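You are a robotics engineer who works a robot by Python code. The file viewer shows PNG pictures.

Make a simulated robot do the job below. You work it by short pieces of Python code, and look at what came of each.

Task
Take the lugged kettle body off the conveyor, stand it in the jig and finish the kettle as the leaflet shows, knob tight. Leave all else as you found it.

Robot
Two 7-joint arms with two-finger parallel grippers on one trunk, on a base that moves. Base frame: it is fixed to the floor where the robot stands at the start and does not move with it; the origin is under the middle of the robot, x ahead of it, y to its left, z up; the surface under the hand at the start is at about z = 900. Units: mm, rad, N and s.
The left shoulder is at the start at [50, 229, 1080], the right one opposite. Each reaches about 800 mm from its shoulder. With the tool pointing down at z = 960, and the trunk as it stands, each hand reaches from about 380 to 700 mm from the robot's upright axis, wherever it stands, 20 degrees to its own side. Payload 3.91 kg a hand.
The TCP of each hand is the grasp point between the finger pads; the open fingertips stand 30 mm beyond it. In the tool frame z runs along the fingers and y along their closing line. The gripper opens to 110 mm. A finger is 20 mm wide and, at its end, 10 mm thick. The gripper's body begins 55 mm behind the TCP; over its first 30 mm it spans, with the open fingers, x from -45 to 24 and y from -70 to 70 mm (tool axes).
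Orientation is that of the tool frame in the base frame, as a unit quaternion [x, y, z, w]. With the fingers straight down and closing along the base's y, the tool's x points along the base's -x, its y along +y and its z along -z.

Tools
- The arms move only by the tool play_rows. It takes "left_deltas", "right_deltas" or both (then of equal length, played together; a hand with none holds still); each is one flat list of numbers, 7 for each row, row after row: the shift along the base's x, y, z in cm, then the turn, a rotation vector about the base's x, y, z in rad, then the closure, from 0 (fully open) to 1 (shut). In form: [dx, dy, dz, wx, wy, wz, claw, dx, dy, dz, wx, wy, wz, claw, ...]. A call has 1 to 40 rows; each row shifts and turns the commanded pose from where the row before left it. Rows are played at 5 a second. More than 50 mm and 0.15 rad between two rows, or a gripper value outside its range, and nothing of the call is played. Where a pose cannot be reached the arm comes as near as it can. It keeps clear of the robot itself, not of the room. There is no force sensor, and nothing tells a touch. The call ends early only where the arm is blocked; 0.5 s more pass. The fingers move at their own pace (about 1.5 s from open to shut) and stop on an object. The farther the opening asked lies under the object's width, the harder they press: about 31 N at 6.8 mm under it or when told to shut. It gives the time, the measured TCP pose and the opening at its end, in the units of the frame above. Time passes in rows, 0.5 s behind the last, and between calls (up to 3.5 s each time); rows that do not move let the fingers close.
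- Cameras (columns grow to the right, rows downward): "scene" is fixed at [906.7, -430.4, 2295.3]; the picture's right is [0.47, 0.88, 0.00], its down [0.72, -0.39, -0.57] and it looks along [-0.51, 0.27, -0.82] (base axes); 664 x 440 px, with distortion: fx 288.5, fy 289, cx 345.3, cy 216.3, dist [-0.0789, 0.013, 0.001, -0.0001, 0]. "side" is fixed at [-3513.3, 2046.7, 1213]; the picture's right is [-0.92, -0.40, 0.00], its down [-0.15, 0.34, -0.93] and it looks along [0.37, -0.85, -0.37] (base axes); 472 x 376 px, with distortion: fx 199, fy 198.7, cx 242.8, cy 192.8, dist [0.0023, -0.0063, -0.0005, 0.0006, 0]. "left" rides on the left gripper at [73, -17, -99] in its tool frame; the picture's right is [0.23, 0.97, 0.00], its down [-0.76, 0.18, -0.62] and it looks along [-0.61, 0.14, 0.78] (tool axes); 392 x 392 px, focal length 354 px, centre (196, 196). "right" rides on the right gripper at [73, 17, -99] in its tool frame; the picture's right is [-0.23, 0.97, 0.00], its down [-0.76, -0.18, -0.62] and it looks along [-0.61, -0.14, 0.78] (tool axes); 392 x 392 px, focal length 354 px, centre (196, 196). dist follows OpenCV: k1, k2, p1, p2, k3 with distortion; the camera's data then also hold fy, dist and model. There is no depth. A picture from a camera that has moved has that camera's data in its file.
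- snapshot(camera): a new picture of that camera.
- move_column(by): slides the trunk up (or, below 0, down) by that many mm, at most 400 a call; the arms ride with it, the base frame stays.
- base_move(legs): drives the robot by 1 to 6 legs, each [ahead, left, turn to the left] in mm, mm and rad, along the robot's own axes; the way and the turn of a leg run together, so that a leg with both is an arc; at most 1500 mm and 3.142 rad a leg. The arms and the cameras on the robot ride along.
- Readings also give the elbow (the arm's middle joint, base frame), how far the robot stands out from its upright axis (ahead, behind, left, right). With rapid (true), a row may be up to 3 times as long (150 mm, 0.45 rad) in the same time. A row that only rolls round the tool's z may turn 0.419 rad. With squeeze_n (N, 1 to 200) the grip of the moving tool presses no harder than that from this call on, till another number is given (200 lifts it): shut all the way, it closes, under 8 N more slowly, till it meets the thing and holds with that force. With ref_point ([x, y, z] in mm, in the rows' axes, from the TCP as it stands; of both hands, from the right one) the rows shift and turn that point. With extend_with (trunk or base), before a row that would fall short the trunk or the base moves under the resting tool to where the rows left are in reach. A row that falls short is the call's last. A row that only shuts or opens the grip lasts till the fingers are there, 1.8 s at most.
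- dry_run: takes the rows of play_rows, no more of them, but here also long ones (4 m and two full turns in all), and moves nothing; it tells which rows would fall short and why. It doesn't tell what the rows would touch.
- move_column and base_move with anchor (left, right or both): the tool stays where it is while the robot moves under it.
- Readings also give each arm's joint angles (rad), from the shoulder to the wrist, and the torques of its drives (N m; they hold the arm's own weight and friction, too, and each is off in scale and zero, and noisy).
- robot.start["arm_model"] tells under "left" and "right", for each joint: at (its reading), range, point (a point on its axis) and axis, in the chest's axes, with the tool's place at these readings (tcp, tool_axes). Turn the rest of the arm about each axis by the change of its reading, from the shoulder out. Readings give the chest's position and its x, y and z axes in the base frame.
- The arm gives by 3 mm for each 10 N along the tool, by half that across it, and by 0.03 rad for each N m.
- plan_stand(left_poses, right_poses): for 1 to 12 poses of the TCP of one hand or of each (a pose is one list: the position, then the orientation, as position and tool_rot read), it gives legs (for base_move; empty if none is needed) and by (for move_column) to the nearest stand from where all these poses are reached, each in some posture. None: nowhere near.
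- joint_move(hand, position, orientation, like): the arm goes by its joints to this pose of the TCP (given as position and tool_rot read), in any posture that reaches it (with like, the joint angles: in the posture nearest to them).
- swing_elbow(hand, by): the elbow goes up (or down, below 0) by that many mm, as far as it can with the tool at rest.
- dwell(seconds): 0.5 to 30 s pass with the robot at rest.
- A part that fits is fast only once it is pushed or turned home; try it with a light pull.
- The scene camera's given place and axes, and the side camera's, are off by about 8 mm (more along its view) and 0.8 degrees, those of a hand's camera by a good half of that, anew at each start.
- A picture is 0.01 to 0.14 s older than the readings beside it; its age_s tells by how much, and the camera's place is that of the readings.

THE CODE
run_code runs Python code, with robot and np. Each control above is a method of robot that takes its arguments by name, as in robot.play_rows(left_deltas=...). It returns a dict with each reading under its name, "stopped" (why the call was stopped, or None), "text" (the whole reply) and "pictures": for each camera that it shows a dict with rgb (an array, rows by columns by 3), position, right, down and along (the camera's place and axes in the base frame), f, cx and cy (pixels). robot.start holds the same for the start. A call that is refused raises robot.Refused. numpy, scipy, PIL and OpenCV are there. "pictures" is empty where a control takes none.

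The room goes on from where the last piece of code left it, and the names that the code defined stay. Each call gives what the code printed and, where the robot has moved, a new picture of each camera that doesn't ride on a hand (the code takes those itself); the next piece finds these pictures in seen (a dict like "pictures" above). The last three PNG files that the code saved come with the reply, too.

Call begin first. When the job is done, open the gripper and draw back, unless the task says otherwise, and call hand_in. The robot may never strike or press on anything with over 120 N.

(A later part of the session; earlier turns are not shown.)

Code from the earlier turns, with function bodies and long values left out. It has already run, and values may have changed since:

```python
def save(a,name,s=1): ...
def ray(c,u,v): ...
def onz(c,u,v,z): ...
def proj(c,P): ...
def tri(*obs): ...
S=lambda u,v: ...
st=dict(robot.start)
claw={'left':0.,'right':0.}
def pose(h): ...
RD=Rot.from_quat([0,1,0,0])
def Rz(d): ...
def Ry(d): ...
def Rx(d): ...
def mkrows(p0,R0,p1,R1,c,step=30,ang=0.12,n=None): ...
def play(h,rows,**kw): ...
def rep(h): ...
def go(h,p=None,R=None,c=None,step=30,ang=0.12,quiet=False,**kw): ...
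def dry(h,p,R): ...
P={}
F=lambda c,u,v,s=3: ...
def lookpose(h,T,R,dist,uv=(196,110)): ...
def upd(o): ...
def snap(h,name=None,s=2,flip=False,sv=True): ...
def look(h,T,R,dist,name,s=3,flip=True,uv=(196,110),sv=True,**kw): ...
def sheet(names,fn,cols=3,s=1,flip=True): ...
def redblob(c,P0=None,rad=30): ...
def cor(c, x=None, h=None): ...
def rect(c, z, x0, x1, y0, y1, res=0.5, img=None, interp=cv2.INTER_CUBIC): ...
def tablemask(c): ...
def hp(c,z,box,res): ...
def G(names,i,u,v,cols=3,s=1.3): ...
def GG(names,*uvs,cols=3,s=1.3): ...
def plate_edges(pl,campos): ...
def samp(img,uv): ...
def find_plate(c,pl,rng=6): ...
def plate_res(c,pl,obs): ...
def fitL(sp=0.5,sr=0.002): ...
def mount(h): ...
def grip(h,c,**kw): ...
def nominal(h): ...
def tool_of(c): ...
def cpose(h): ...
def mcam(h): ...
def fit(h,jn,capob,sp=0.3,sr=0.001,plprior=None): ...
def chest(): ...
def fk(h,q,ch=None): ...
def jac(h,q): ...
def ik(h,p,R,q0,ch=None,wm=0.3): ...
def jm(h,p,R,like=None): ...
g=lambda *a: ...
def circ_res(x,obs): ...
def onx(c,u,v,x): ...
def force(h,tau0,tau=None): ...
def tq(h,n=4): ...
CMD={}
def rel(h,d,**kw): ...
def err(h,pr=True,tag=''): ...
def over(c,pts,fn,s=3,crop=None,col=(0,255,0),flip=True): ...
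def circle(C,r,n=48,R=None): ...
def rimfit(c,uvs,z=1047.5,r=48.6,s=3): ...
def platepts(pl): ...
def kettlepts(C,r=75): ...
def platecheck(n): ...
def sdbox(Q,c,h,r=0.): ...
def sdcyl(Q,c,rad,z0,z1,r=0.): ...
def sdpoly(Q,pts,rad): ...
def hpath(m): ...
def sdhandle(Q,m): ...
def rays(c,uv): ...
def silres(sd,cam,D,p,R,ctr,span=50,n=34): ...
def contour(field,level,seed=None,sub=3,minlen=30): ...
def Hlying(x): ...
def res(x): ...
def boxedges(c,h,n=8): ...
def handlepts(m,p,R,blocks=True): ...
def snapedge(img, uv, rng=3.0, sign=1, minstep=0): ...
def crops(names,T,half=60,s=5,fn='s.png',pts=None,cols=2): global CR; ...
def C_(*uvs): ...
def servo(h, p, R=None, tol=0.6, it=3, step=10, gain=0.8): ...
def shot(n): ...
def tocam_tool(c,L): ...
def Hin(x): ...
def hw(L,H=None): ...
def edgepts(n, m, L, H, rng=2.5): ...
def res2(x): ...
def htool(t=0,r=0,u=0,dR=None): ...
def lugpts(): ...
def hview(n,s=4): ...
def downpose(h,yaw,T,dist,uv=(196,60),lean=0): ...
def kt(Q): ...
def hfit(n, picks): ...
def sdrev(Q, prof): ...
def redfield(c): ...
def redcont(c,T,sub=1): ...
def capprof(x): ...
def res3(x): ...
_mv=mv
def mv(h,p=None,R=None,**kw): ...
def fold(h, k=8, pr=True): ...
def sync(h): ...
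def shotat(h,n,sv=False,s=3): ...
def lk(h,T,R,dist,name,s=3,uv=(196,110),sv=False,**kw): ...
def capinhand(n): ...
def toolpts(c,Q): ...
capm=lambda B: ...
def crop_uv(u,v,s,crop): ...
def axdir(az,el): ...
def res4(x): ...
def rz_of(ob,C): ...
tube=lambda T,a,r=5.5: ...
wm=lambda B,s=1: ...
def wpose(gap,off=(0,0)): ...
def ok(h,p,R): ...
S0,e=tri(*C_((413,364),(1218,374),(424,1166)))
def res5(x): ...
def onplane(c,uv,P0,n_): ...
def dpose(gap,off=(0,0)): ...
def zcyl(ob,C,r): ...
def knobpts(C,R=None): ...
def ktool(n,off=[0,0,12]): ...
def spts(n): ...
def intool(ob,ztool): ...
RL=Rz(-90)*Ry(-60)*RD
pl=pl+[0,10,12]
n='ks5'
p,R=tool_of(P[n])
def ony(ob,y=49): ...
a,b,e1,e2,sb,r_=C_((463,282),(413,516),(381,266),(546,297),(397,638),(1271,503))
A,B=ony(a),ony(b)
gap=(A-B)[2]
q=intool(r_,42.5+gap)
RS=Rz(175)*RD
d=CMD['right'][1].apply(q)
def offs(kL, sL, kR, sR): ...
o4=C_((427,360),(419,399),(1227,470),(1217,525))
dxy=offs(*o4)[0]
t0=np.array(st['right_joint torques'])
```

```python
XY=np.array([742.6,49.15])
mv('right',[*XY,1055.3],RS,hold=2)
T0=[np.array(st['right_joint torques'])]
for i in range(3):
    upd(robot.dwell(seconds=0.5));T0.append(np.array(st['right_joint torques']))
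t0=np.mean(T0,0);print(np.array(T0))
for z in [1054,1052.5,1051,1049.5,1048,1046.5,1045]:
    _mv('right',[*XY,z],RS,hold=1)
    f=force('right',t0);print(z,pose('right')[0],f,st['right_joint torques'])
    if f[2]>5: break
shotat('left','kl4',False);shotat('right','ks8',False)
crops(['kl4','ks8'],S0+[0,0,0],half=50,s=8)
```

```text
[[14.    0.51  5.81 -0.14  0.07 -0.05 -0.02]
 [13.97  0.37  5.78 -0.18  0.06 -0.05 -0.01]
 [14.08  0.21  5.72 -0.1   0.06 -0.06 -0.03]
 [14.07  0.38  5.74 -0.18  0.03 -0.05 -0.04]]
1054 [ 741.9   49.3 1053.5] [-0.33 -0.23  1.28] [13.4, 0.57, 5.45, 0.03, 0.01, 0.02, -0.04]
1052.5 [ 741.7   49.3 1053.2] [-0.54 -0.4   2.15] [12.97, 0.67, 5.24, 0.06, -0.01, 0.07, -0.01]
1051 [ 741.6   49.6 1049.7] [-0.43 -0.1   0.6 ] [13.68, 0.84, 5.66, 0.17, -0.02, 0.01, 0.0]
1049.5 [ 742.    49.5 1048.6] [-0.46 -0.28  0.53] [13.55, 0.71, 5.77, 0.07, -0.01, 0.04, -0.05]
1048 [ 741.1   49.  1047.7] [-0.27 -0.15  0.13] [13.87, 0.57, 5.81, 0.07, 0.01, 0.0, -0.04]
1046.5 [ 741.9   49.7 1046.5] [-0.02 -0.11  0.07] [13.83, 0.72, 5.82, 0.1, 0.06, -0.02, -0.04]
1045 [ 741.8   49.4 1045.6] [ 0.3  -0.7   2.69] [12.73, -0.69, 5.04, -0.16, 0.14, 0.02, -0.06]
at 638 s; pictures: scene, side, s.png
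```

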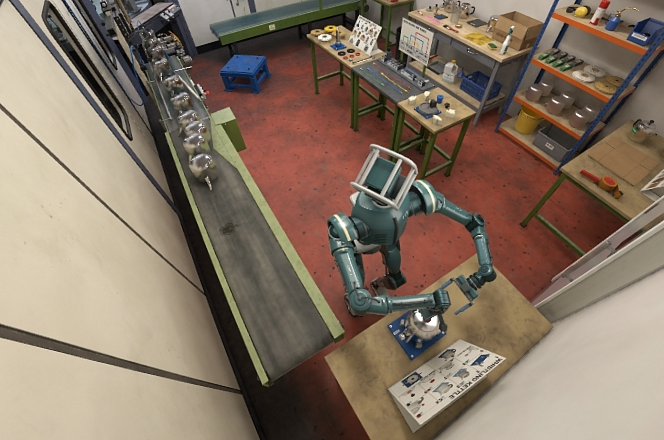

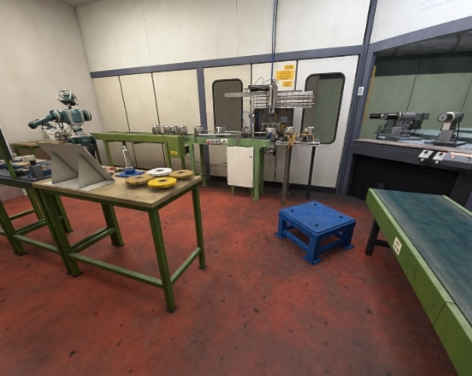

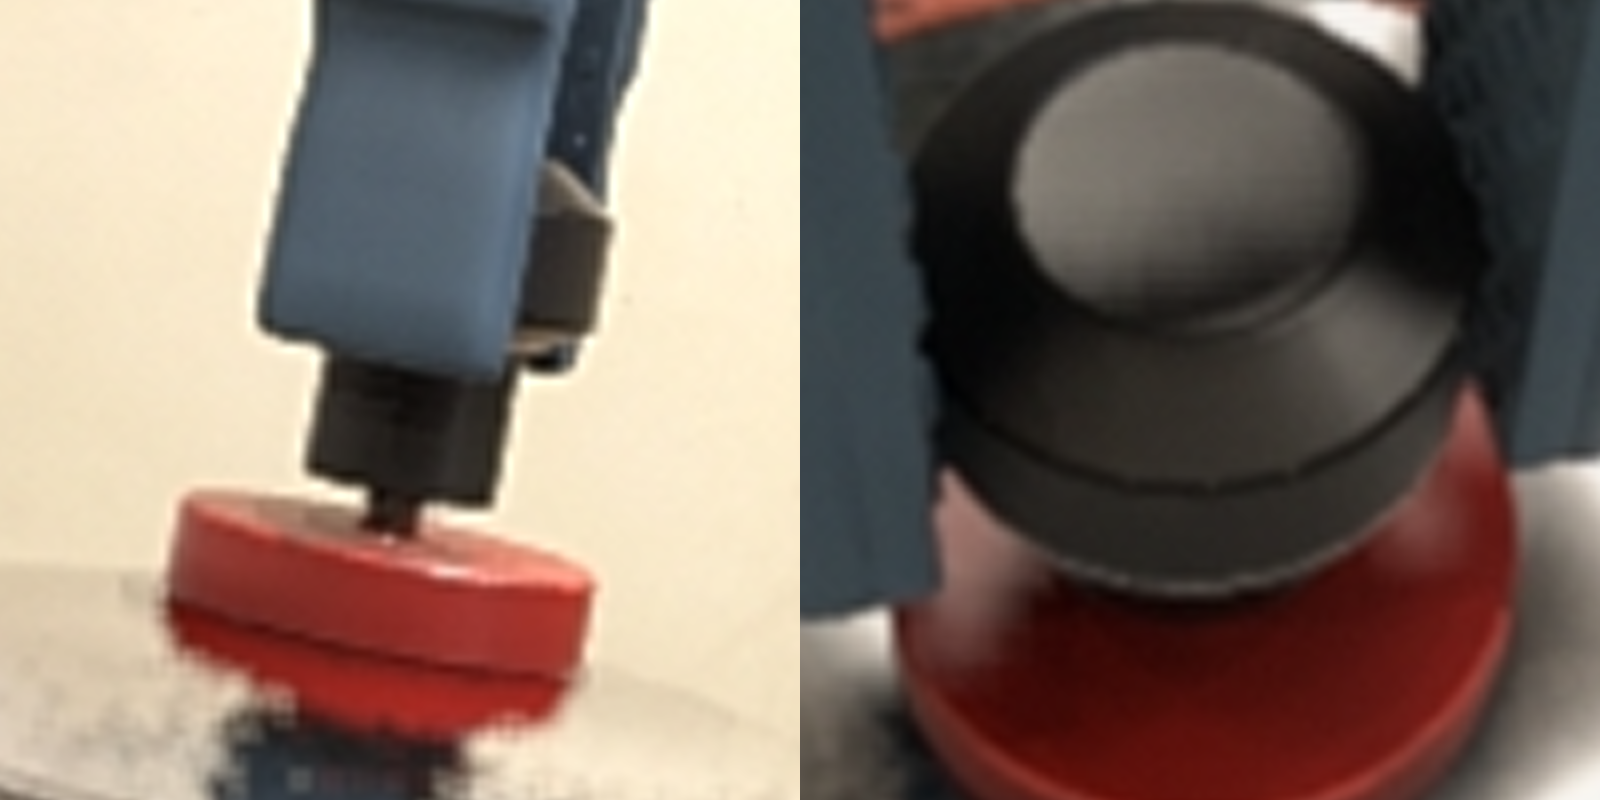

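```python
yaw=175;z=1044.2
_mv('right',[*XY,z],RS,hold=1);print(force('right',t0),st['right_joint torques'])
LOG=[]
def turn(dy,dz,tag=None,ang=0.12):
    global yaw,z
    yaw+=dy;z+=dz
    _mv('right',[*XY,z],Rz(yaw)*RD,ang=ang,hold=0)
    f=force('right',t0);p,R=pose('right');e=np.degrees((R*CMD['right'][1].inv()).as_rotvec())
    print(f'yaw {yaw:.0f} z {z:.1f}',p,'F',f,'tq7',st['right_joint torques'][6],'e',e,'w',st['right_width'],'q7',st['right_joint angles'][6])
    if tag: shotat('left',tag,False);shotat('right',tag+'r',False)
    return f,st['right_joint torques'][6]
for i in range(5):
    f,t7=turn(-35,-0.2,'kt%d'%i)
    if abs(t7)>0.25 or np.linalg.norm(f)>15: break
crops(['kl4']+['kt%d'%j for j in range(i+1)],S0,half=50,s=6,cols=3)
```

```text
[ 0.1  -1.22  2.68] [12.8, -0.22, 5.12, 0.16, 0.16, 0.15, -0.03]
yaw 140 z 1044.0 [ 741.8   49.6 1045.5] F [1.7  0.1  6.54] tq7 -0.06 e [-0.11  0.04 -0.09] w 28.7 q7 -1.304
yaw 105 z 1043.8 [ 741.6   49.5 1045.4] F [2.31 0.14 7.96] tq7 -0.06 e [ 0.02 -0.16 -0.05] w 28.7 q7 -0.689
yaw 70 z 1043.6 [ 740.4   48.8 1045.2] F [ 3.27 -0.73  8.3 ] tq7 -0.05 e [ 0.23 -0.12  0.05] w 28.7 q7 -0.079
yaw 35 z 1043.4 [ 740.7   49.  1045.2] F [-0.93 -2.58  4.56] tq7 0.02 e [-0.11 -0.03 -0.09] w 28.7 q7 0.532
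yaw 0 z 1043.2 [ 740.6   48.9 1045. ] F [-1.11 -2.71  4.59] tq7 0.05 e [ 0.   -0.11  0.11] w 28.7 q7 1.143
at 647 s; pictures: scene, side, s.png
```

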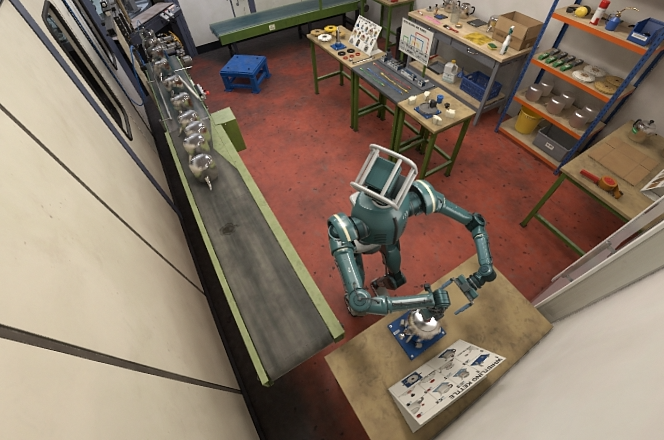

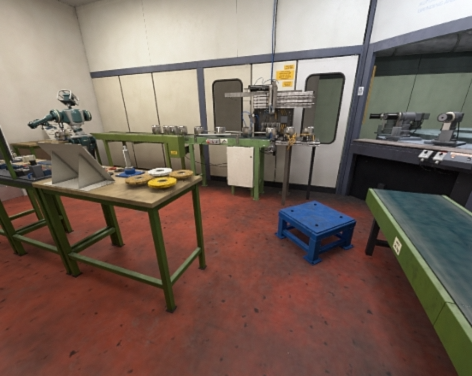

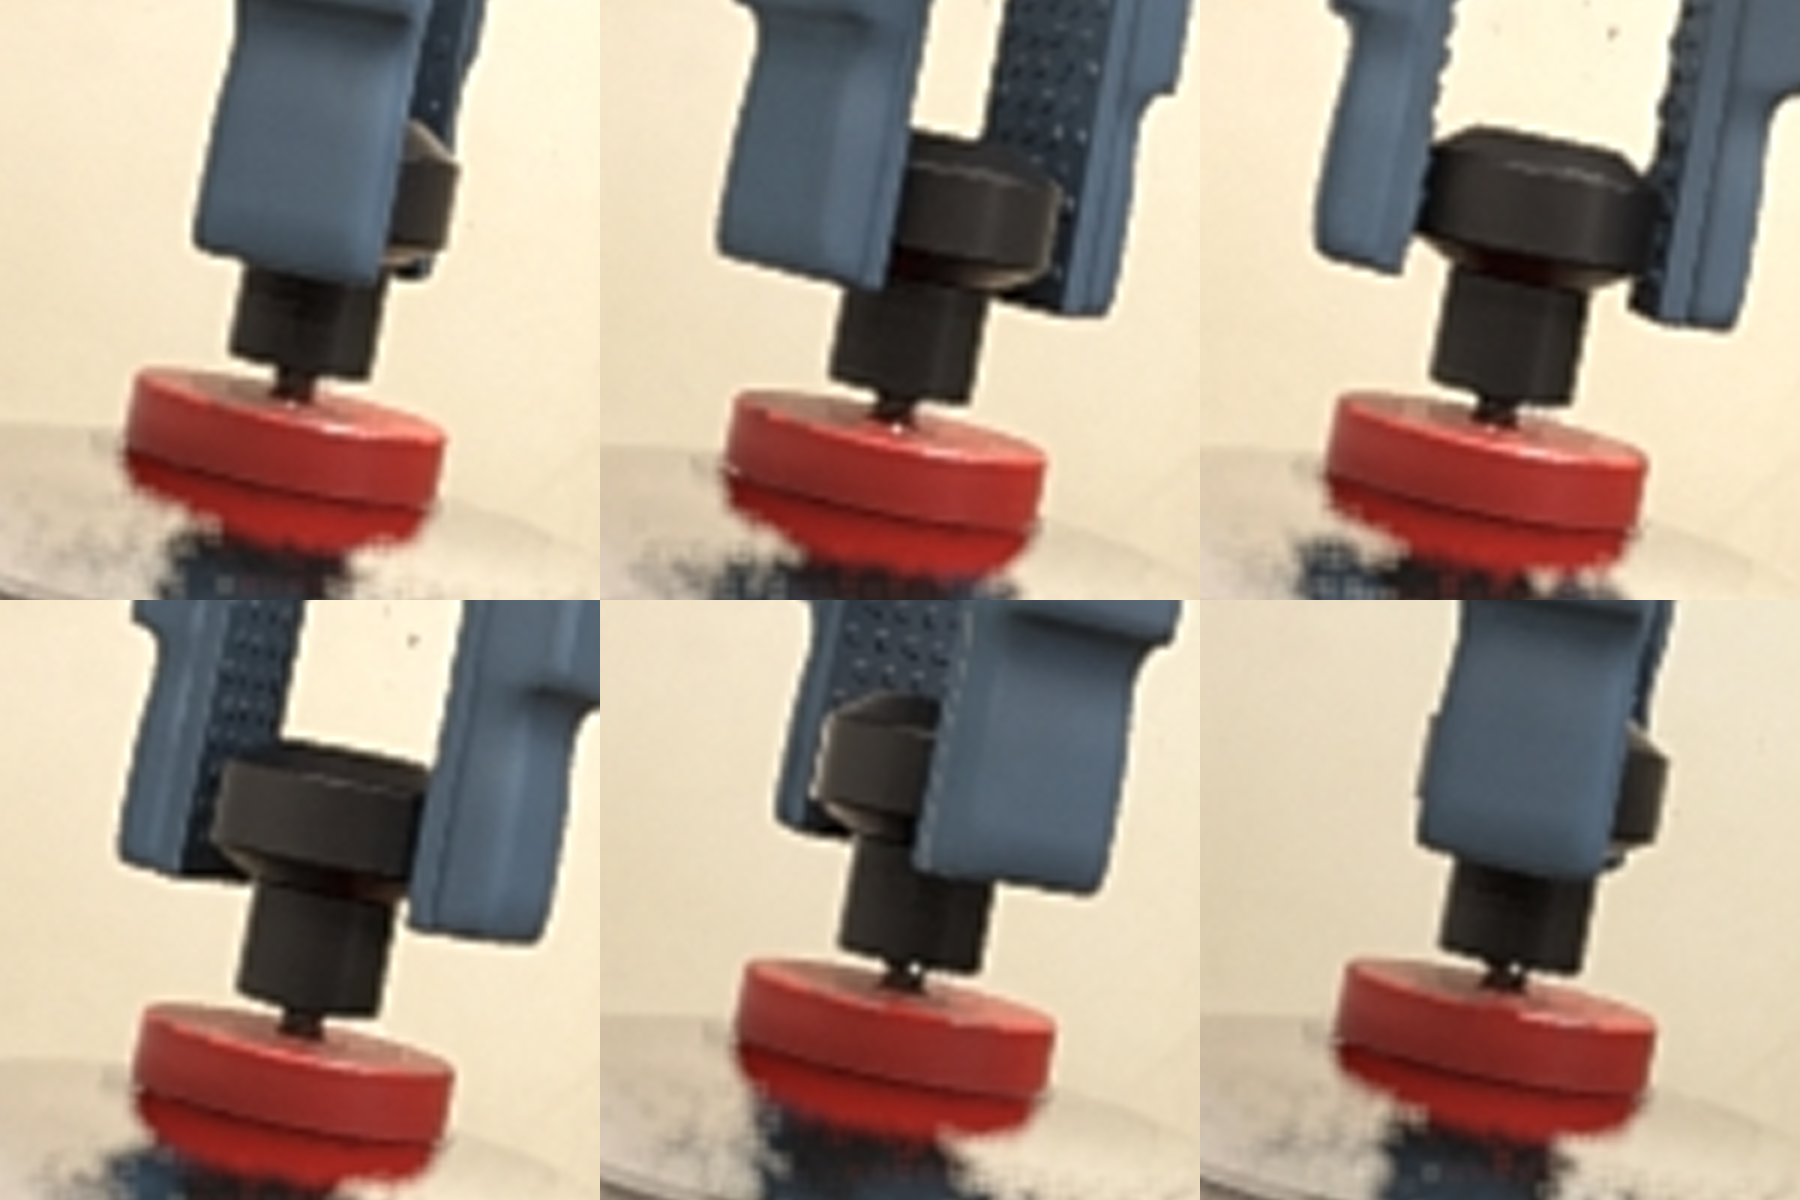

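```python
for zz in [1045,1046,1047]:
    _mv('right',[*XY,zz],Rz(yaw)*RD,hold=1);print(zz,pose('right')[0],force('right',t0))
shotat('left','kp',False)
_mv('right',[*XY,1044.8],Rz(yaw)*RD,hold=1);print(pose('right')[0],force('right',t0))
grip('right',0.58)
shotat('left','ko',False);shotat('right','kor',False);rep('right');print(force('right',t0))
crops(['kt4','kp','ko','kor'],S0,half=50,s=7,cols=2)
```

```text
1045 [ 741.6   49.3 1043.8] [-1.23 -1.19 -1.21]
1046 [ 741.9   49.5 1043.8] [-0.82 -1.04 -2.33]
1047 [ 741.9   50.  1047. ] [ 0.42  0.03 -5.47]
[ 741.6   49.4 1046.3] [ 0.01 -0.92 -1.86]
right width 46.6
right p [ 741.7   49.6 1046.6] x [-1. -0. -0.] y [-0.  1. -0.] z [ 0.  0. -1.] w 46.6 q [ 1.54  0.26 -1.45  1.41  1.52 -1.68  1.14] t 650.1
[ 0.31 -0.19  0.21]
at 650 s; pictures: scene, side, s.png
```

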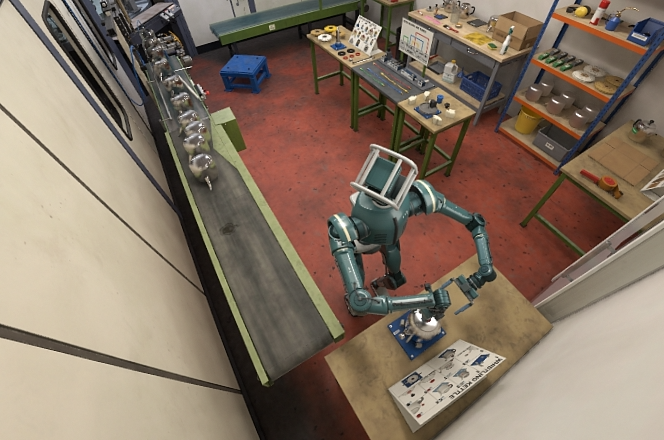

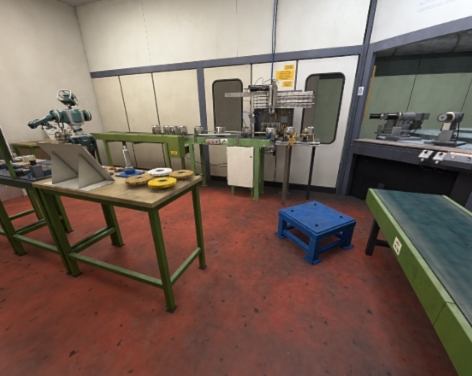

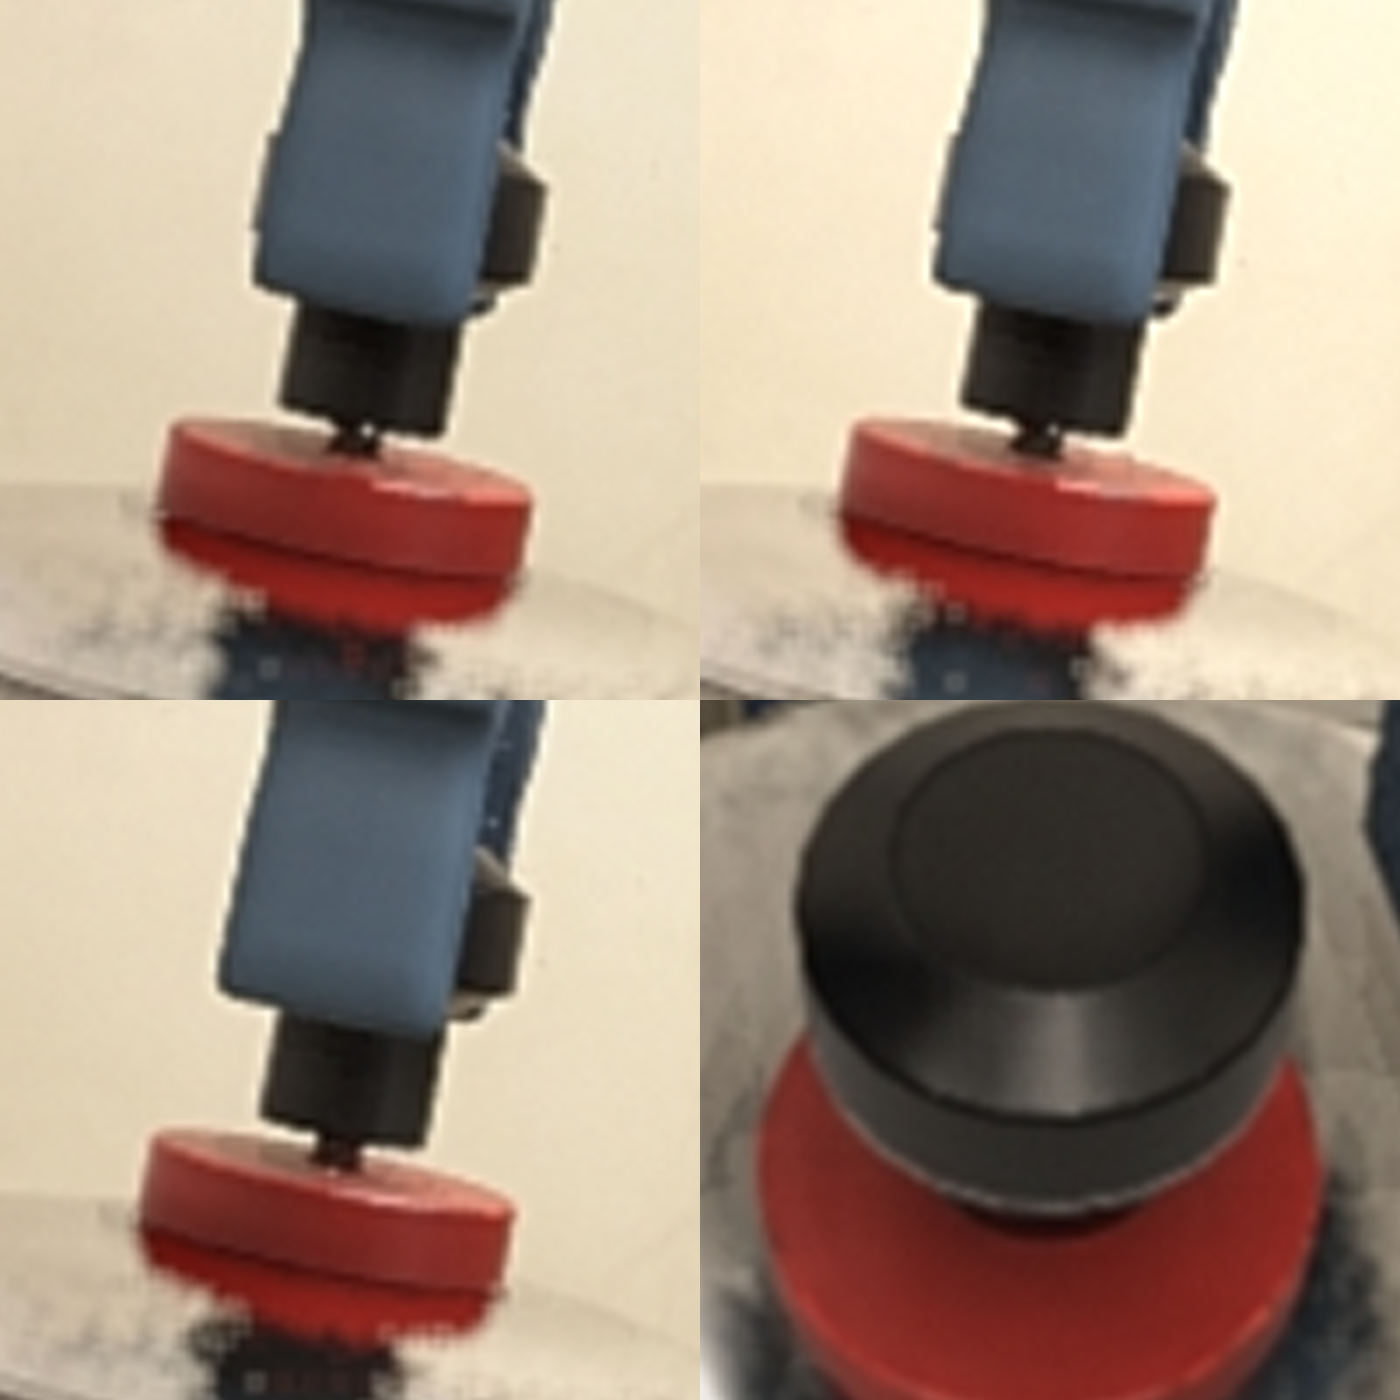

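```python
XY=np.array([742.3,49.2])
def rewind(to,zz):
    global yaw,z
    claw['right']=0.58
    y0=yaw;n=int(np.ceil((to-y0)/100))
    for k in range(1,n+1):
        yaw=y0+(to-y0)*k/n;z=zz
        _mv('right',[*XY,z],Rz(yaw)*RD,ang=0.14,hold=1 if k==n else 0)
def stroke(to=-20,step=44,pitch=1.1,lim=0.2):
    global z
    grip('right',1.0)
    turn(0,-0.6)
    while yaw>to+1:
        f,t7=turn(-step,-pitch*step/360)
        if abs(t7)>lim or np.linalg.norm(f)>15: return True
    return False
rewind(200,1044.5);print(force('right',t0))
r=stroke();shotat('left','kA',False)
print('stop',r)
if not r:
    grip('right',0.58);rewind(200,z+0.6)
    r=stroke();shotat('left','kB',False);print('stop',r)
crops(['ko','kA']+(['kB'] if 'kB' in P else []),S0,half=50,s=6,cols=3)
```

```text
[0.06 0.34 0.03]
right width 28.6
yaw 200 z 1043.9 [ 741.3   49.8 1045.2] F [-0.87 -0.26  2.79] tq7 -0.02 e [-0.13  0.09  0.15] w 28.6 q7 -2.351
yaw 156 z 1043.8 [ 741.3   50.1 1045. ] F [ 0.46 -0.12  2.57] tq7 0.04 e [-0.09  0.14 -0.01] w 28.6 q7 -1.58
yaw 112 z 1043.6 [ 741.8   50.1 1044.9] F [ 1.59  0.47 -0.06] tq7 -0.07 e [ 0.06  0.09 -0.24] w 28.6 q7 -0.813
yaw 68 z 1043.5 [ 741.5   48.  1044.7] F [1.48 0.43 0.43] tq7 -0.09 e [0.19 0.13 0.14] w 28.6 q7 -0.056
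yaw 24 z 1043.4 [ 741.2   48.3 1044.7] F [ 1.87 -0.88 -0.01] tq7 -0.06 e [ 0.16 -0.2  -0.1 ] w 28.6 q7 0.721
yaw -20 z 1043.2 [ 742.5   49.8 1043.8] F [ 1.06 -1.03  0.11] tq7 -0.08 e [-0.02 -0.11 -0.28] w 28.6 q7 1.484
stop False
right width 46.7
right width 28.3
yaw 200 z 1043.2 [ 740.6   49.5 1046.9] F [-1.62 -0.88  2.55] tq7 0.01 e [-0.13  0.09 -0.19] w 28.3 q7 -2.347
yaw 156 z 1043.1 [ 741.4   49.2 1045.3] F [-0.57  1.23  0.28] tq7 -0.04 e [ 0.02  0.11 -0.49] w 28.3 q7 -1.585
yaw 112 z 1043.0 [ 741.6   49.6 1045.1] F [0.43 0.26 0.12] tq7 0.03 e [-0.06  0.32 -0.4 ] w 28.3 q7 -0.815
yaw 68 z 1042.8 [ 741.9   48.8 1045. ] F [0.9  0.74 0.45] tq7 -0.08 e [ 0.03  0.16 -0.17] w 28.3 q7 -0.058
yaw 24 z 1042.7 [ 742.5   49.  1045.1] F [ 1.69 -1.16  2.73] tq7 0.0 e [ 0.14 -0.09 -0.21] w 28.3 q7 0.709
yaw -20 z 1042.6 [ 742.2   48.9 1045. ] F [ 1.31 -0.74  0.35] tq7 -0.08 e [-0.02 -0.11 -0.28] w 28.3 q7 1.482
stop False
at 684 s; pictures: scene, side, s.png
```

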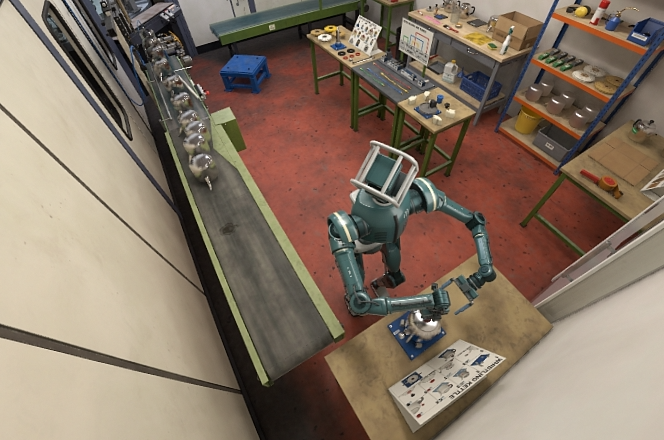

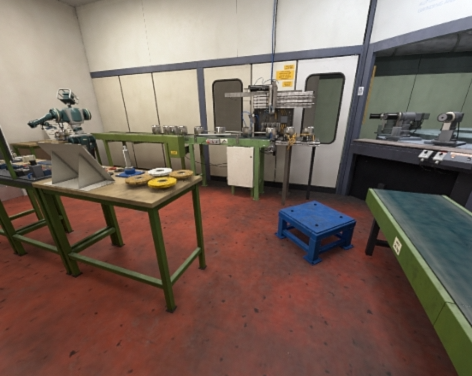

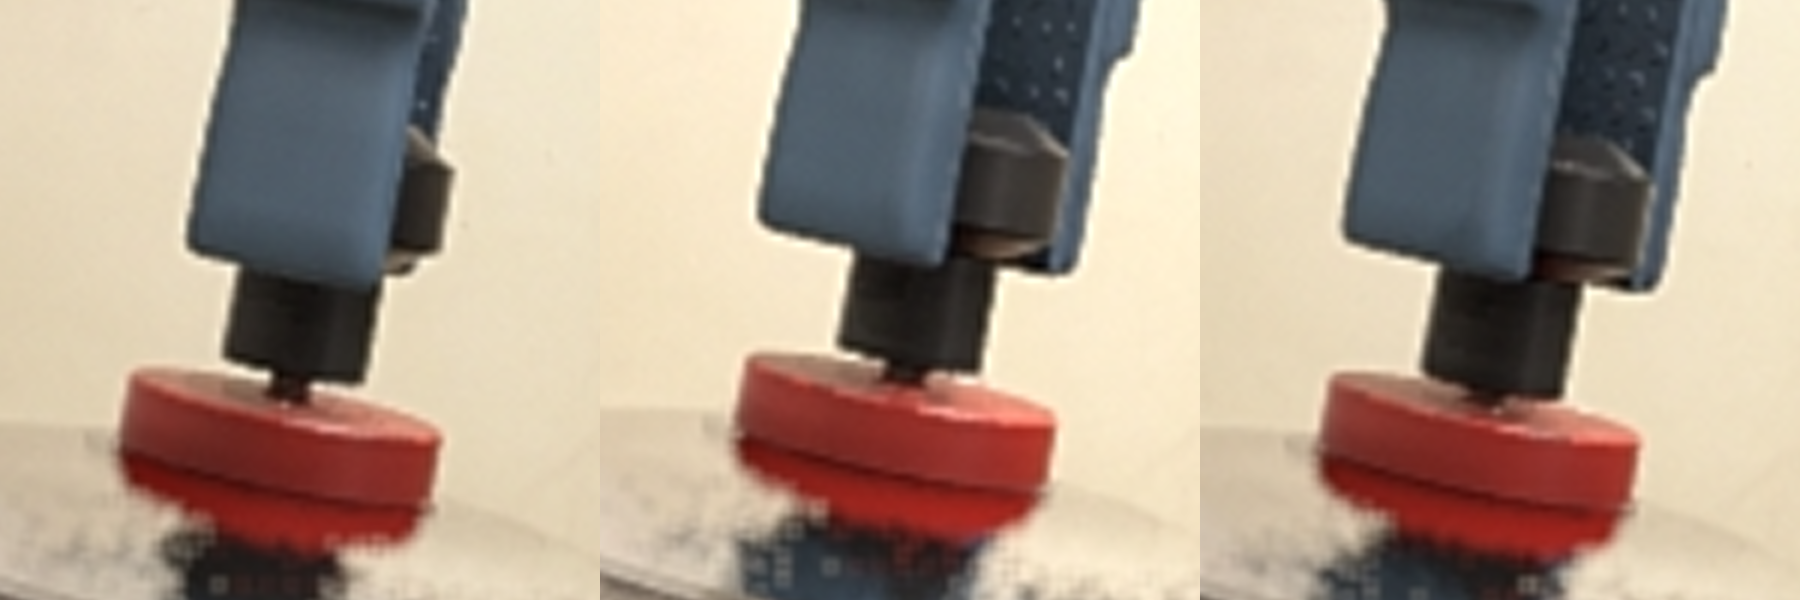

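```python
names=[]
for k in range(2):
    grip('right',0.58);rewind(200,z+0.6)
    r=stroke(step=22,pitch=1.2,lim=0.18);shotat('left','kC%d'%k,False);names.append('kC%d'%k);print('stop',r)
    if r:break
crops(['kB']+names,S0,half=50,s=6,cols=3)
```

```text
right width 46.2
right width 28.5
yaw 200 z 1042.6 [ 741.7   49.8 1046.3] F [ 0.21 -0.58  0.15] tq7 -0.04 e [-0.   -0.   -0.55] w 28.5 q7 -2.344
yaw 178 z 1042.5 [ 741.7   49.9 1046.3] F [-0.91 -1.69  2.67] tq7 0.04 e [-0.11  0.   -0.52] w 28.5 q7 -1.965
yaw 156 z 1042.4 [ 741.6   49.7 1046.2] F [ 0.27 -0.34  2.65] tq7 0.04 e [-0.05 -0.22 -0.35] w 28.5 q7 -1.585
yaw 134 z 1042.3 [ 741.5   49.2 1045.7] F [ 0.61 -0.29  1.96] tq7 0.02 e [-0.15 -0.06 -0.41] w 28.5 q7 -1.199
yaw 112 z 1042.3 [ 741.5   49.2 1045.7] F [ 0.15 -0.12  0.08] tq7 0.03 e [-0.   -0.   -0.56] w 28.5 q7 -0.815
yaw 90 z 1042.2 [ 741.4   49.2 1045.6] F [ 0.55 -0.23  2.53] tq7 0.02 e [-0.16  0.   -0.32] w 28.5 q7 -0.442
yaw 68 z 1042.1 [ 741.3   49.2 1045.5] F [ 0.71 -0.05  0.52] tq7 0.02 e [-0.16  0.03 -0.59] w 28.5 q7 -0.054
yaw 46 z 1042.0 [ 741.3   49.5 1045.5] F [ 0.01 -0.63 -0.14] tq7 0.01 e [ 0.   0.  -0.2] w 28.5 q7 0.316
yaw 24 z 1042.0 [ 741.5   49.4 1045.4] F [ 0.76  0.13 -0.23] tq7 -0.05 e [-0.02  0.11 -0.46] w 28.5 q7 0.705
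yaw 2 z 1041.9 [ 741.5   49.5 1045.3] F [ 0.19 -0.08 -0.04] tq7 0.02 e [-0.    0.11 -0.74] w 28.5 q7 1.098
yaw -20 z 1041.8 [ 741.5   49.6 1045.3] F [0.51 0.14 2.56] tq7 0.02 e [ 0.    0.   -0.51] w 28.5 q7 1.47
stop False
right width 46.0
right width 28.4
yaw 200 z 1041.8 [ 742.3   48.8 1047.1] F [-0.33 -0.42  2.69] tq7 -0.08 e [-0.23 -0.04 -0.3 ] w 28.4 q7 -2.344
yaw 178 z 1041.7 [ 742.3   49.  1047. ] F [-0.12 -0.11  2.87] tq7 0.04 e [-0.23  0.   -0.41] w 28.4 q7 -1.96
yaw 156 z 1041.7 [ 741.9   51.1 1047.1] F [ 1.99  0.58 -0.13] tq7 -0.03 e [-0.25 -0.06 -0.49] w 28.4 q7 -1.576
yaw 134 z 1041.6 [ 742.3   51.4 1047. ] F [ 0.04 -0.8   2.75] tq7 0.02 e [-0.27  0.24 -0.52] w 28.4 q7 -1.197
yaw 112 z 1041.5 [ 742.2   51.2 1047. ] F [ 1.44  1.87 -0.38] tq7 0.02 e [ 0.    0.41 -0.24] w 28.4 q7 -0.819
yaw 90 z 1041.5 [ 741.9   51.  1047. ] F [1.85 1.98 2.47] tq7 0.03 e [ 0.    0.16 -0.81] w 28.4 q7 -0.429
yaw 68 z 1041.4 [ 742.1   50.9 1046.9] F [2.07 1.83 2.69] tq7 0.02 e [ 0.35  0.1  -0.59] w 28.4 q7 -0.051
yaw 46 z 1041.3 [ 740.6   48.9 1046.4] F [2.32 1.53 3.09] tq7 0.04 e [ 0.36  0.03 -0.57] w 28.4 q7 0.337
yaw 24 z 1041.2 [ 741.1   49.9 1046.5] F [1.52 0.02 0.13] tq7 0.01 e [ 0.22  0.05 -0.46] w 28.4 q7 0.712
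yaw 2 z 1041.2 [ 741.1   49.8 1046.4] F [ 1.43 -0.91  2.33] tq7 0.02 e [ 0.12 -0.11 -0.74] w 28.4 q7 1.101
yaw -20 z 1041.1 [ 741.1   49.5 1046.3] F [ 0.57 -0.85  2.92] tq7 0.02 e [ 0.21 -0.15 -0.39] w 28.4 q7 1.473
stop False
at 725 s; pictures: scene, side, s.png
```

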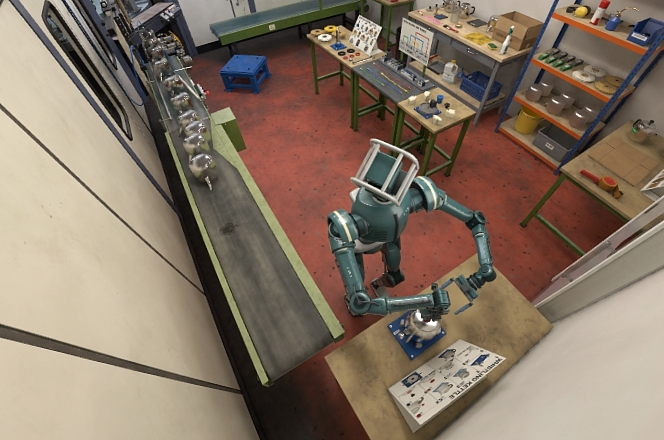

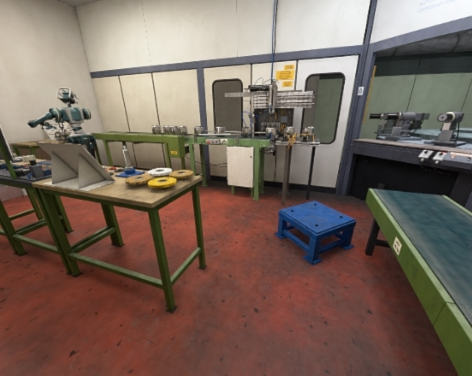

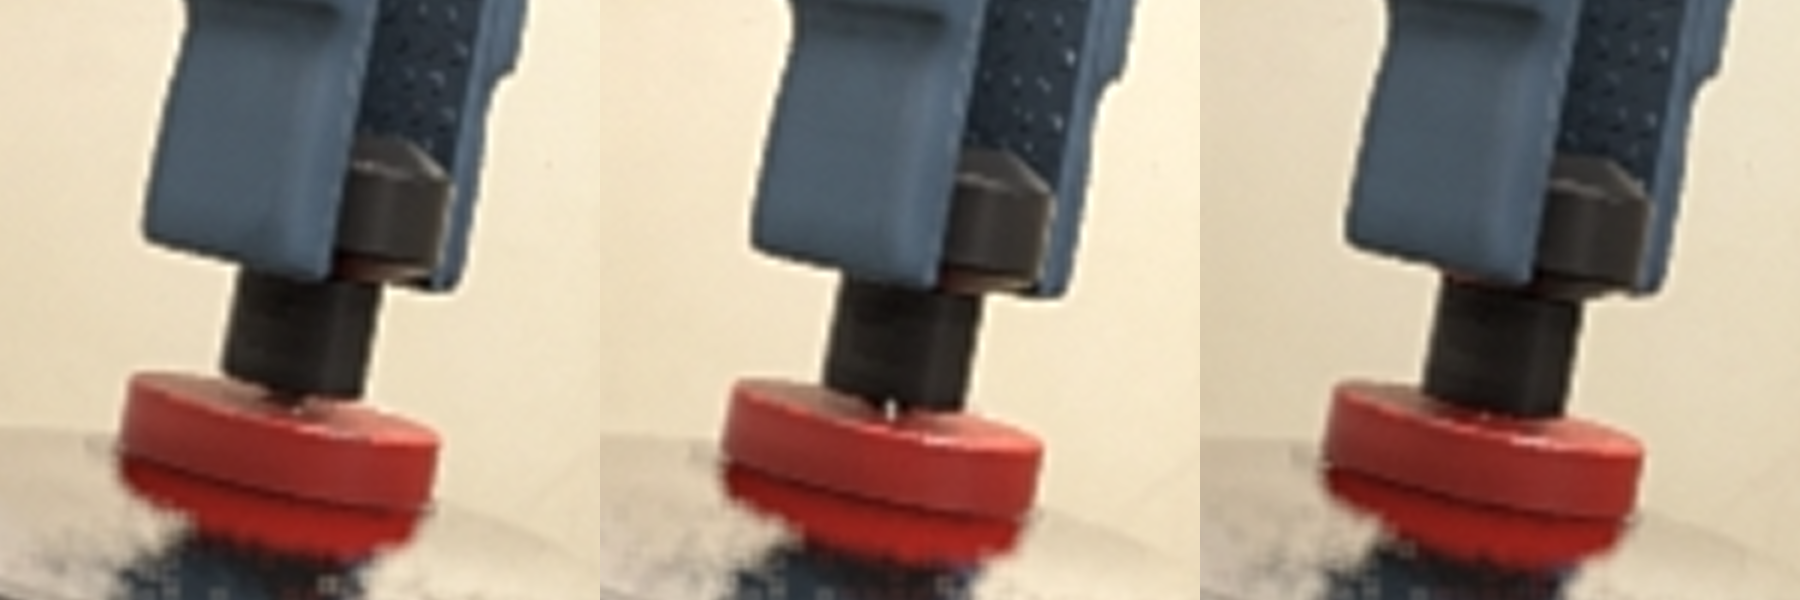

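```python
names=[]
for k in range(2):
    grip('right',0.58);rewind(200,z-(3.0 if k==0 else 0.5))
    r=stroke(step=15,pitch=1.2,lim=0.16);shotat('left','kD%d'%k,False);names.append('kD%d'%k);print('stop',r)
    if r:break
crops(['kC1']+names,S0,half=50,s=6,cols=3)
```

```text
right width 46.6
right width 28.3
yaw 200 z 1037.5 [ 741.4   49.9 1043. ] F [-0.39 -1.34  2.62] tq7 -0.1 e [-0.25  0.07 -0.66] w 28.3 q7 -2.339
yaw 185 z 1037.4 [ 741.6   49.5 1043.1] F [ 0.2  -0.01  0.45] tq7 0.04 e [-0.11 -0.   -0.64] w 28.3 q7 -2.079
yaw 170 z 1037.4 [ 741.6   49.3 1043. ] F [ 0.05 -0.47  1.62] tq7 0.02 e [-0.1   0.12 -0.91] w 28.3 q7 -1.815
yaw 155 z 1037.3 [ 741.5   49.1 1043. ] F [1.72 0.25 2.74] tq7 0.02 e [-0.22  0.05 -0.54] w 28.3 q7 -1.562
yaw 140 z 1037.3 [ 741.3   49.  1042.9] F [ 0.77 -0.13  2.57] tq7 0.03 e [-0.15 -0.07 -0.39] w 28.3 q7 -1.302
yaw 125 z 1037.2 [ 741.3   49.  1042.9] F [-0.73 -1.85  2.57] tq7 0.01 e [-0.15  0.21 -0.38] w 28.3 q7 -1.044
yaw 110 z 1037.2 [ 741.    48.9 1042.7] F [-0.99 -1.92  3.13] tq7 0.03 e [-0.03  0.16 -0.46] w 28.3 q7 -0.782
yaw 95 z 1037.1 [ 741.8   49.1 1044. ] F [-0.84 -1.88  2.87] tq7 0.02 e [-0.17  0.15 -0.54] w 28.3 q7 -0.517
yaw 80 z 1037.1 [ 741.3   50.7 1042.7] F [-1.02 -1.97  3.05] tq7 0.01 e [-0.06  0.25 -0.71] w 28.3 q7 -0.251
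yaw 65 z 1037.0 [ 741.2   50.6 1042.6] F [-1.67 -1.1   2.74] tq7 0.02 e [ 0.01  0.41 -0.58] w 28.3 q7 0.005
yaw 50 z 1037.0 [ 740.8   50.5 1042.5] F [-1.29  0.29  2.37] tq7 0.02 e [ 0.16  0.2  -0.31] w 28.3 q7 0.262
yaw 35 z 1036.9 [ 740.4   49.1 1042.9] F [-0.98  0.74  2.63] tq7 0.02 e [ 0.18  0.18 -0.45] w 28.3 q7 0.529
yaw 20 z 1036.9 [ 740.6   49.4 1042.9] F [-2.06  0.31  2.94] tq7 0.02 e [ 0.21  0.15 -0.42] w 28.3 q7 0.787
yaw 5 z 1036.8 [ 740.5   49.6 1042.9] F [-1.03  0.73  2.61] tq7 0.04 e [ 0.22  0.12 -0.41] w 28.3 q7 1.045
yaw -10 z 1036.8 [ 741.4   51.2 1043.1] F [-1.81  0.92  2.67] tq7 0.03 e [ 0.12  0.1  -0.33] w 28.3 q7 1.306
yaw -25 z 1036.7 [ 741.3   51.2 1043.1] F [-0.08  2.25  3.29] tq7 0.01 e [ 0.25  0.06 -0.77] w 28.3 q7 1.569
stop False
right width 46.8
right width 28.7
yaw 200 z 1035.6 [ 741.8   49.4 1042. ] F [-0.75  1.33  2.71] tq7 0.03 e [-0.04  0.23 -0.66] w 28.7 q7 -2.346
yaw 185 z 1035.6 [ 741.8   49.1 1042. ] F [0.02 1.16 0.73] tq7 0.02 e [-0.01  0.23 -0.53] w 28.7 q7 -2.086
yaw 170 z 1035.5 [ 741.8   49.5 1041.8] F [0.08 0.59 2.31] tq7 0.01 e [-0.31  0.37 -0.78] w 28.7 q7 -1.82
yaw 155 z 1035.5 [ 741.7   49.4 1041.8] F [0.46 0.26 2.38] tq7 0.0 e [-0.06  0.25 -0.54] w 28.7 q7 -1.56
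yaw 140 z 1035.4 [ 741.7   49.4 1041.7] F [0.6  0.43 3.24] tq7 0.01 e [-0.03  0.25 -0.5 ] w 28.7 q7 -1.302
yaw 125 z 1035.4 [ 741.7   49.4 1041.7] F [-0.21  0.83  1.23] tq7 0.02 e [ 0.05  0.1  -0.69] w 28.7 q7 -1.035
yaw 110 z 1035.3 [ 741.6   49.3 1041.7] F [0.43 0.55 0.24] tq7 0.04 e [ 0.07  0.09 -0.62] w 28.7 q7 -0.775
yaw 95 z 1035.3 [ 741.5   49.1 1041.7] F [1.59 1.97 0.54] tq7 0.07 e [ 0.23  0.25 -0.54] w 28.7 q7 -0.517
yaw 80 z 1035.2 [ 741.6   49.2 1041.6] F [ 0.23  0.24 -0.64] tq7 0.08 e [ 0.09  0.07 -0.39] w 28.7 q7 -0.26
yaw 65 z 1035.2 [ 741.5   49.2 1041.6] F [1.24 0.18 0.16] tq7 0.12 e [ 0.16 -0.04 -0.58] w 28.7 q7 0.005
yaw 50 z 1035.1 [ 741.5   49.2 1041.6] F [ 0.53  0.13 -0.04] tq7 0.15 e [ 0.1   0.05 -0.56] w 28.7 q7 0.265
yaw 35 z 1035.1 [ 741.6   49.3 1041.6] F [ 0.24  0.09 -0.1 ] tq7 0.17 e [ 0.22  0.07 -0.09] w 28.7 q7 0.518
stop True
at 768 s; pictures: scene, side, s.png
```

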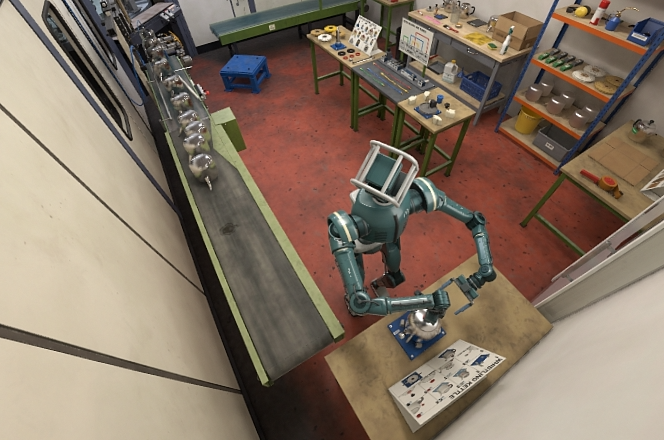

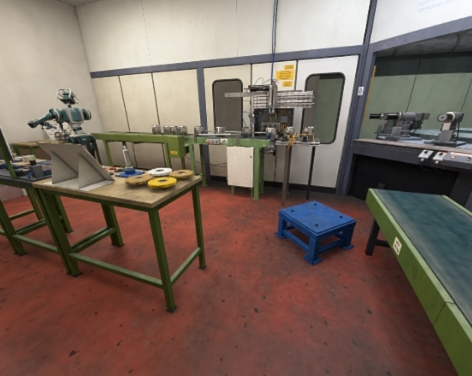

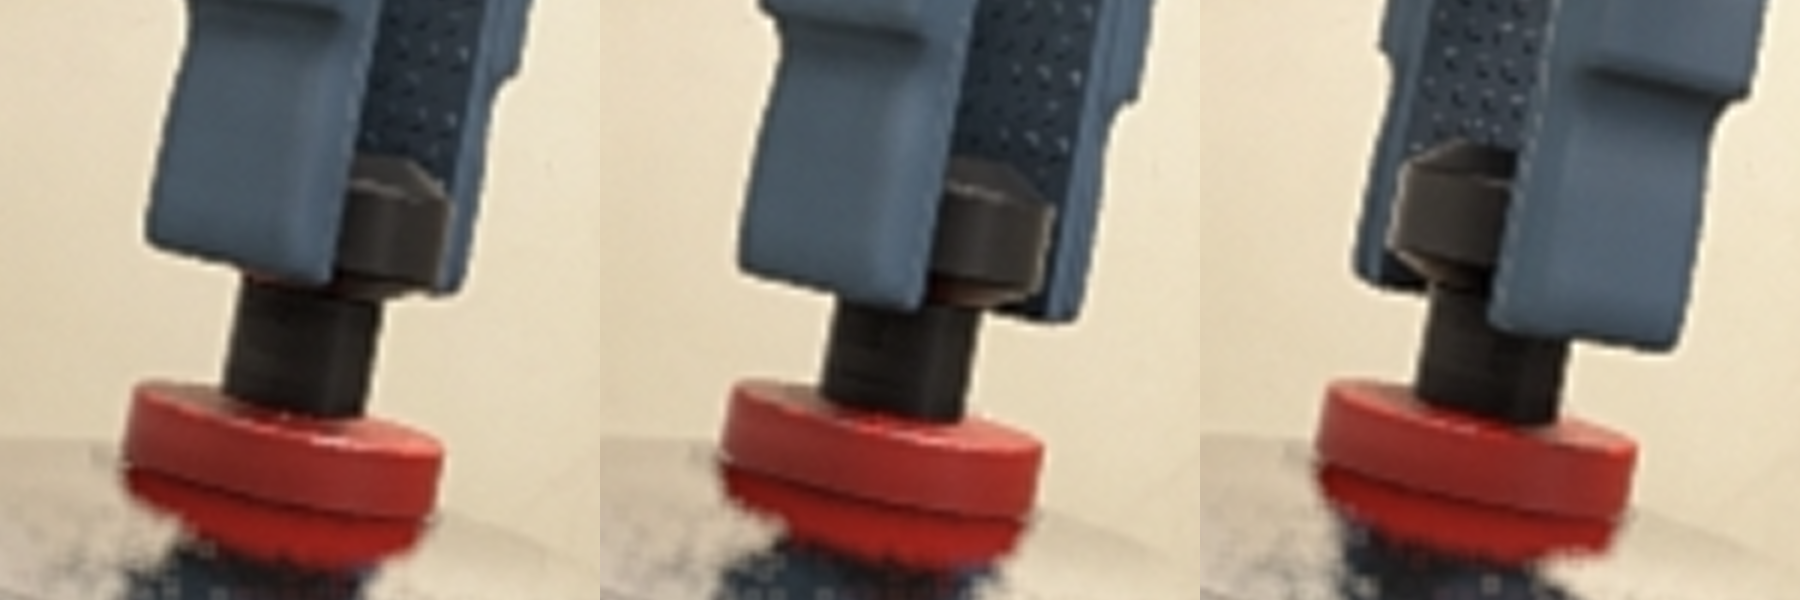

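```python
shotat('left','kE0',False)
grip('right',0.58);rewind(190,z-0.3)
grip('right',1.0);turn(0,-0.3)
TQ=[]
for i in range(16):
    f,t7=turn(-10,-0.02);TQ.append(t7)
    if i%4==3: shotat('left','kE%d'%(i//4+1),False);shotat('right','kEr%d'%(i//4+1),False)
    if t7>0.45 or np.linalg.norm(f)>15: break
shotat('left','kE9',False);shotat('right','kEr9',False)
print(TQ)
save(np.hstack([P[n]['rgb'][::-1,::-1] for n in ['kE0','kE9']]),'s.png',2)
save(np.hstack([P[n]['rgb'][::-1,::-1] for n in ['kEr1','kEr9'] if n in P]),'s2.png',2)
```

```text
right width 46.5
right width 28.6
yaw 190 z 1034.5 [ 742.7   49.5 1041. ] F [0.08 0.49 0.19] tq7 -0.04 e [-0.24  0.09 -0.71] w 28.6 q7 -2.166
yaw 180 z 1034.5 [ 743.2   49.6 1041. ] F [ 0.61  0.33 -2.27] tq7 0.15 e [-0.23  0.11 -0.11] w 28.6 q7 -2.0
yaw 170 z 1034.4 [ 743.2   49.7 1041. ] F [-0.25  0.08 -0.19] tq7 0.21 e [-0.11  0.01 -0.33] w 28.6 q7 -1.826
yaw 160 z 1034.4 [ 743.3   49.8 1041. ] F [-0.15  0.59  0.64] tq7 0.19 e [ 0.02  0.11 -0.28] w 28.6 q7 -1.648
yaw 150 z 1034.4 [ 742.6   50.9 1039.9] F [ 1.32  1.88 -2.28] tq7 0.21 e [ 0.03  0.11 -0.49] w 28.6 q7 -1.473
yaw 140 z 1034.4 [ 742.8   51.  1039.9] F [-0.04  0.25 -0.48] tq7 0.2 e [-0.07  0.15 -0.24] w 28.6 q7 -1.306
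yaw 130 z 1034.4 [ 742.8   51.  1039.9] F [2.95 1.33 0.4 ] tq7 0.25 e [ 0.1  -0.05 -0.05] w 28.6 q7 -1.131
yaw 120 z 1034.3 [ 743.    51.  1039.9] F [2.17 3.09 0.19] tq7 0.25 e [ 0.16  0.04 -0.  ] w 28.6 q7 -0.958
yaw 110 z 1034.3 [ 742.3   50.4 1040. ] F [4.   4.72 0.1 ] tq7 0.27 e [ 0.12 -0.23 -0.05] w 28.3 q7 -0.784
yaw 100 z 1034.3 [ 743.3   49.  1040.5] F [4.1  1.79 0.49] tq7 0.24 e [ 0.26 -0.22 -0.02] w 28.2 q7 -0.609
yaw 90 z 1034.3 [ 743.5   49.2 1040.6] F [4.91 1.49 0.24] tq7 0.3 e [ 0.08 -0.24 -0.16] w 28.2 q7 -0.435
yaw 80 z 1034.3 [ 743.6   49.5 1040.6] F [4.   0.56 1.04] tq7 0.33 e [ 0.13 -0.34  0.02] w 28.2 q7 -0.265
yaw 70 z 1034.2 [ 743.6   49.4 1040.7] F [4.39 0.47 0.54] tq7 0.36 e [ 0.17 -0.44  0.37] w 28.2 q7 -0.096
yaw 60 z 1034.2 [ 742.2   49.9 1042.6] F [ 2.85  0.01 -0.98] tq7 0.05 e [ 0.02 -0.26 -0.51] w 28.2 q7 0.094
yaw 50 z 1034.2 [ 742.2   49.5 1042.5] F [ 0.39 -0.51  0.24] tq7 0.01 e [ 0.05 -0.1  -0.71] w 28.2 q7 0.267
yaw 40 z 1034.2 [ 742.5   49.6 1042.4] F [ 3.27 -0.39 -0.43] tq7 0.03 e [ 0.15 -0.07 -0.63] w 28.2 q7 0.44
yaw 30 z 1034.2 [ 742.    49.7 1042.4] F [ 0.87 -1.58  0.24] tq7 0.05 e [-0.08 -0.14 -0.68] w 28.2 q7 0.614
[0.15, 0.21, 0.19, 0.21, 0.2, 0.25, 0.25, 0.27, 0.24, 0.3, 0.33, 0.36, 0.05, 0.01, 0.03, 0.05]
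at 787 s; pictures: scene, side, s.png, s2.png
```

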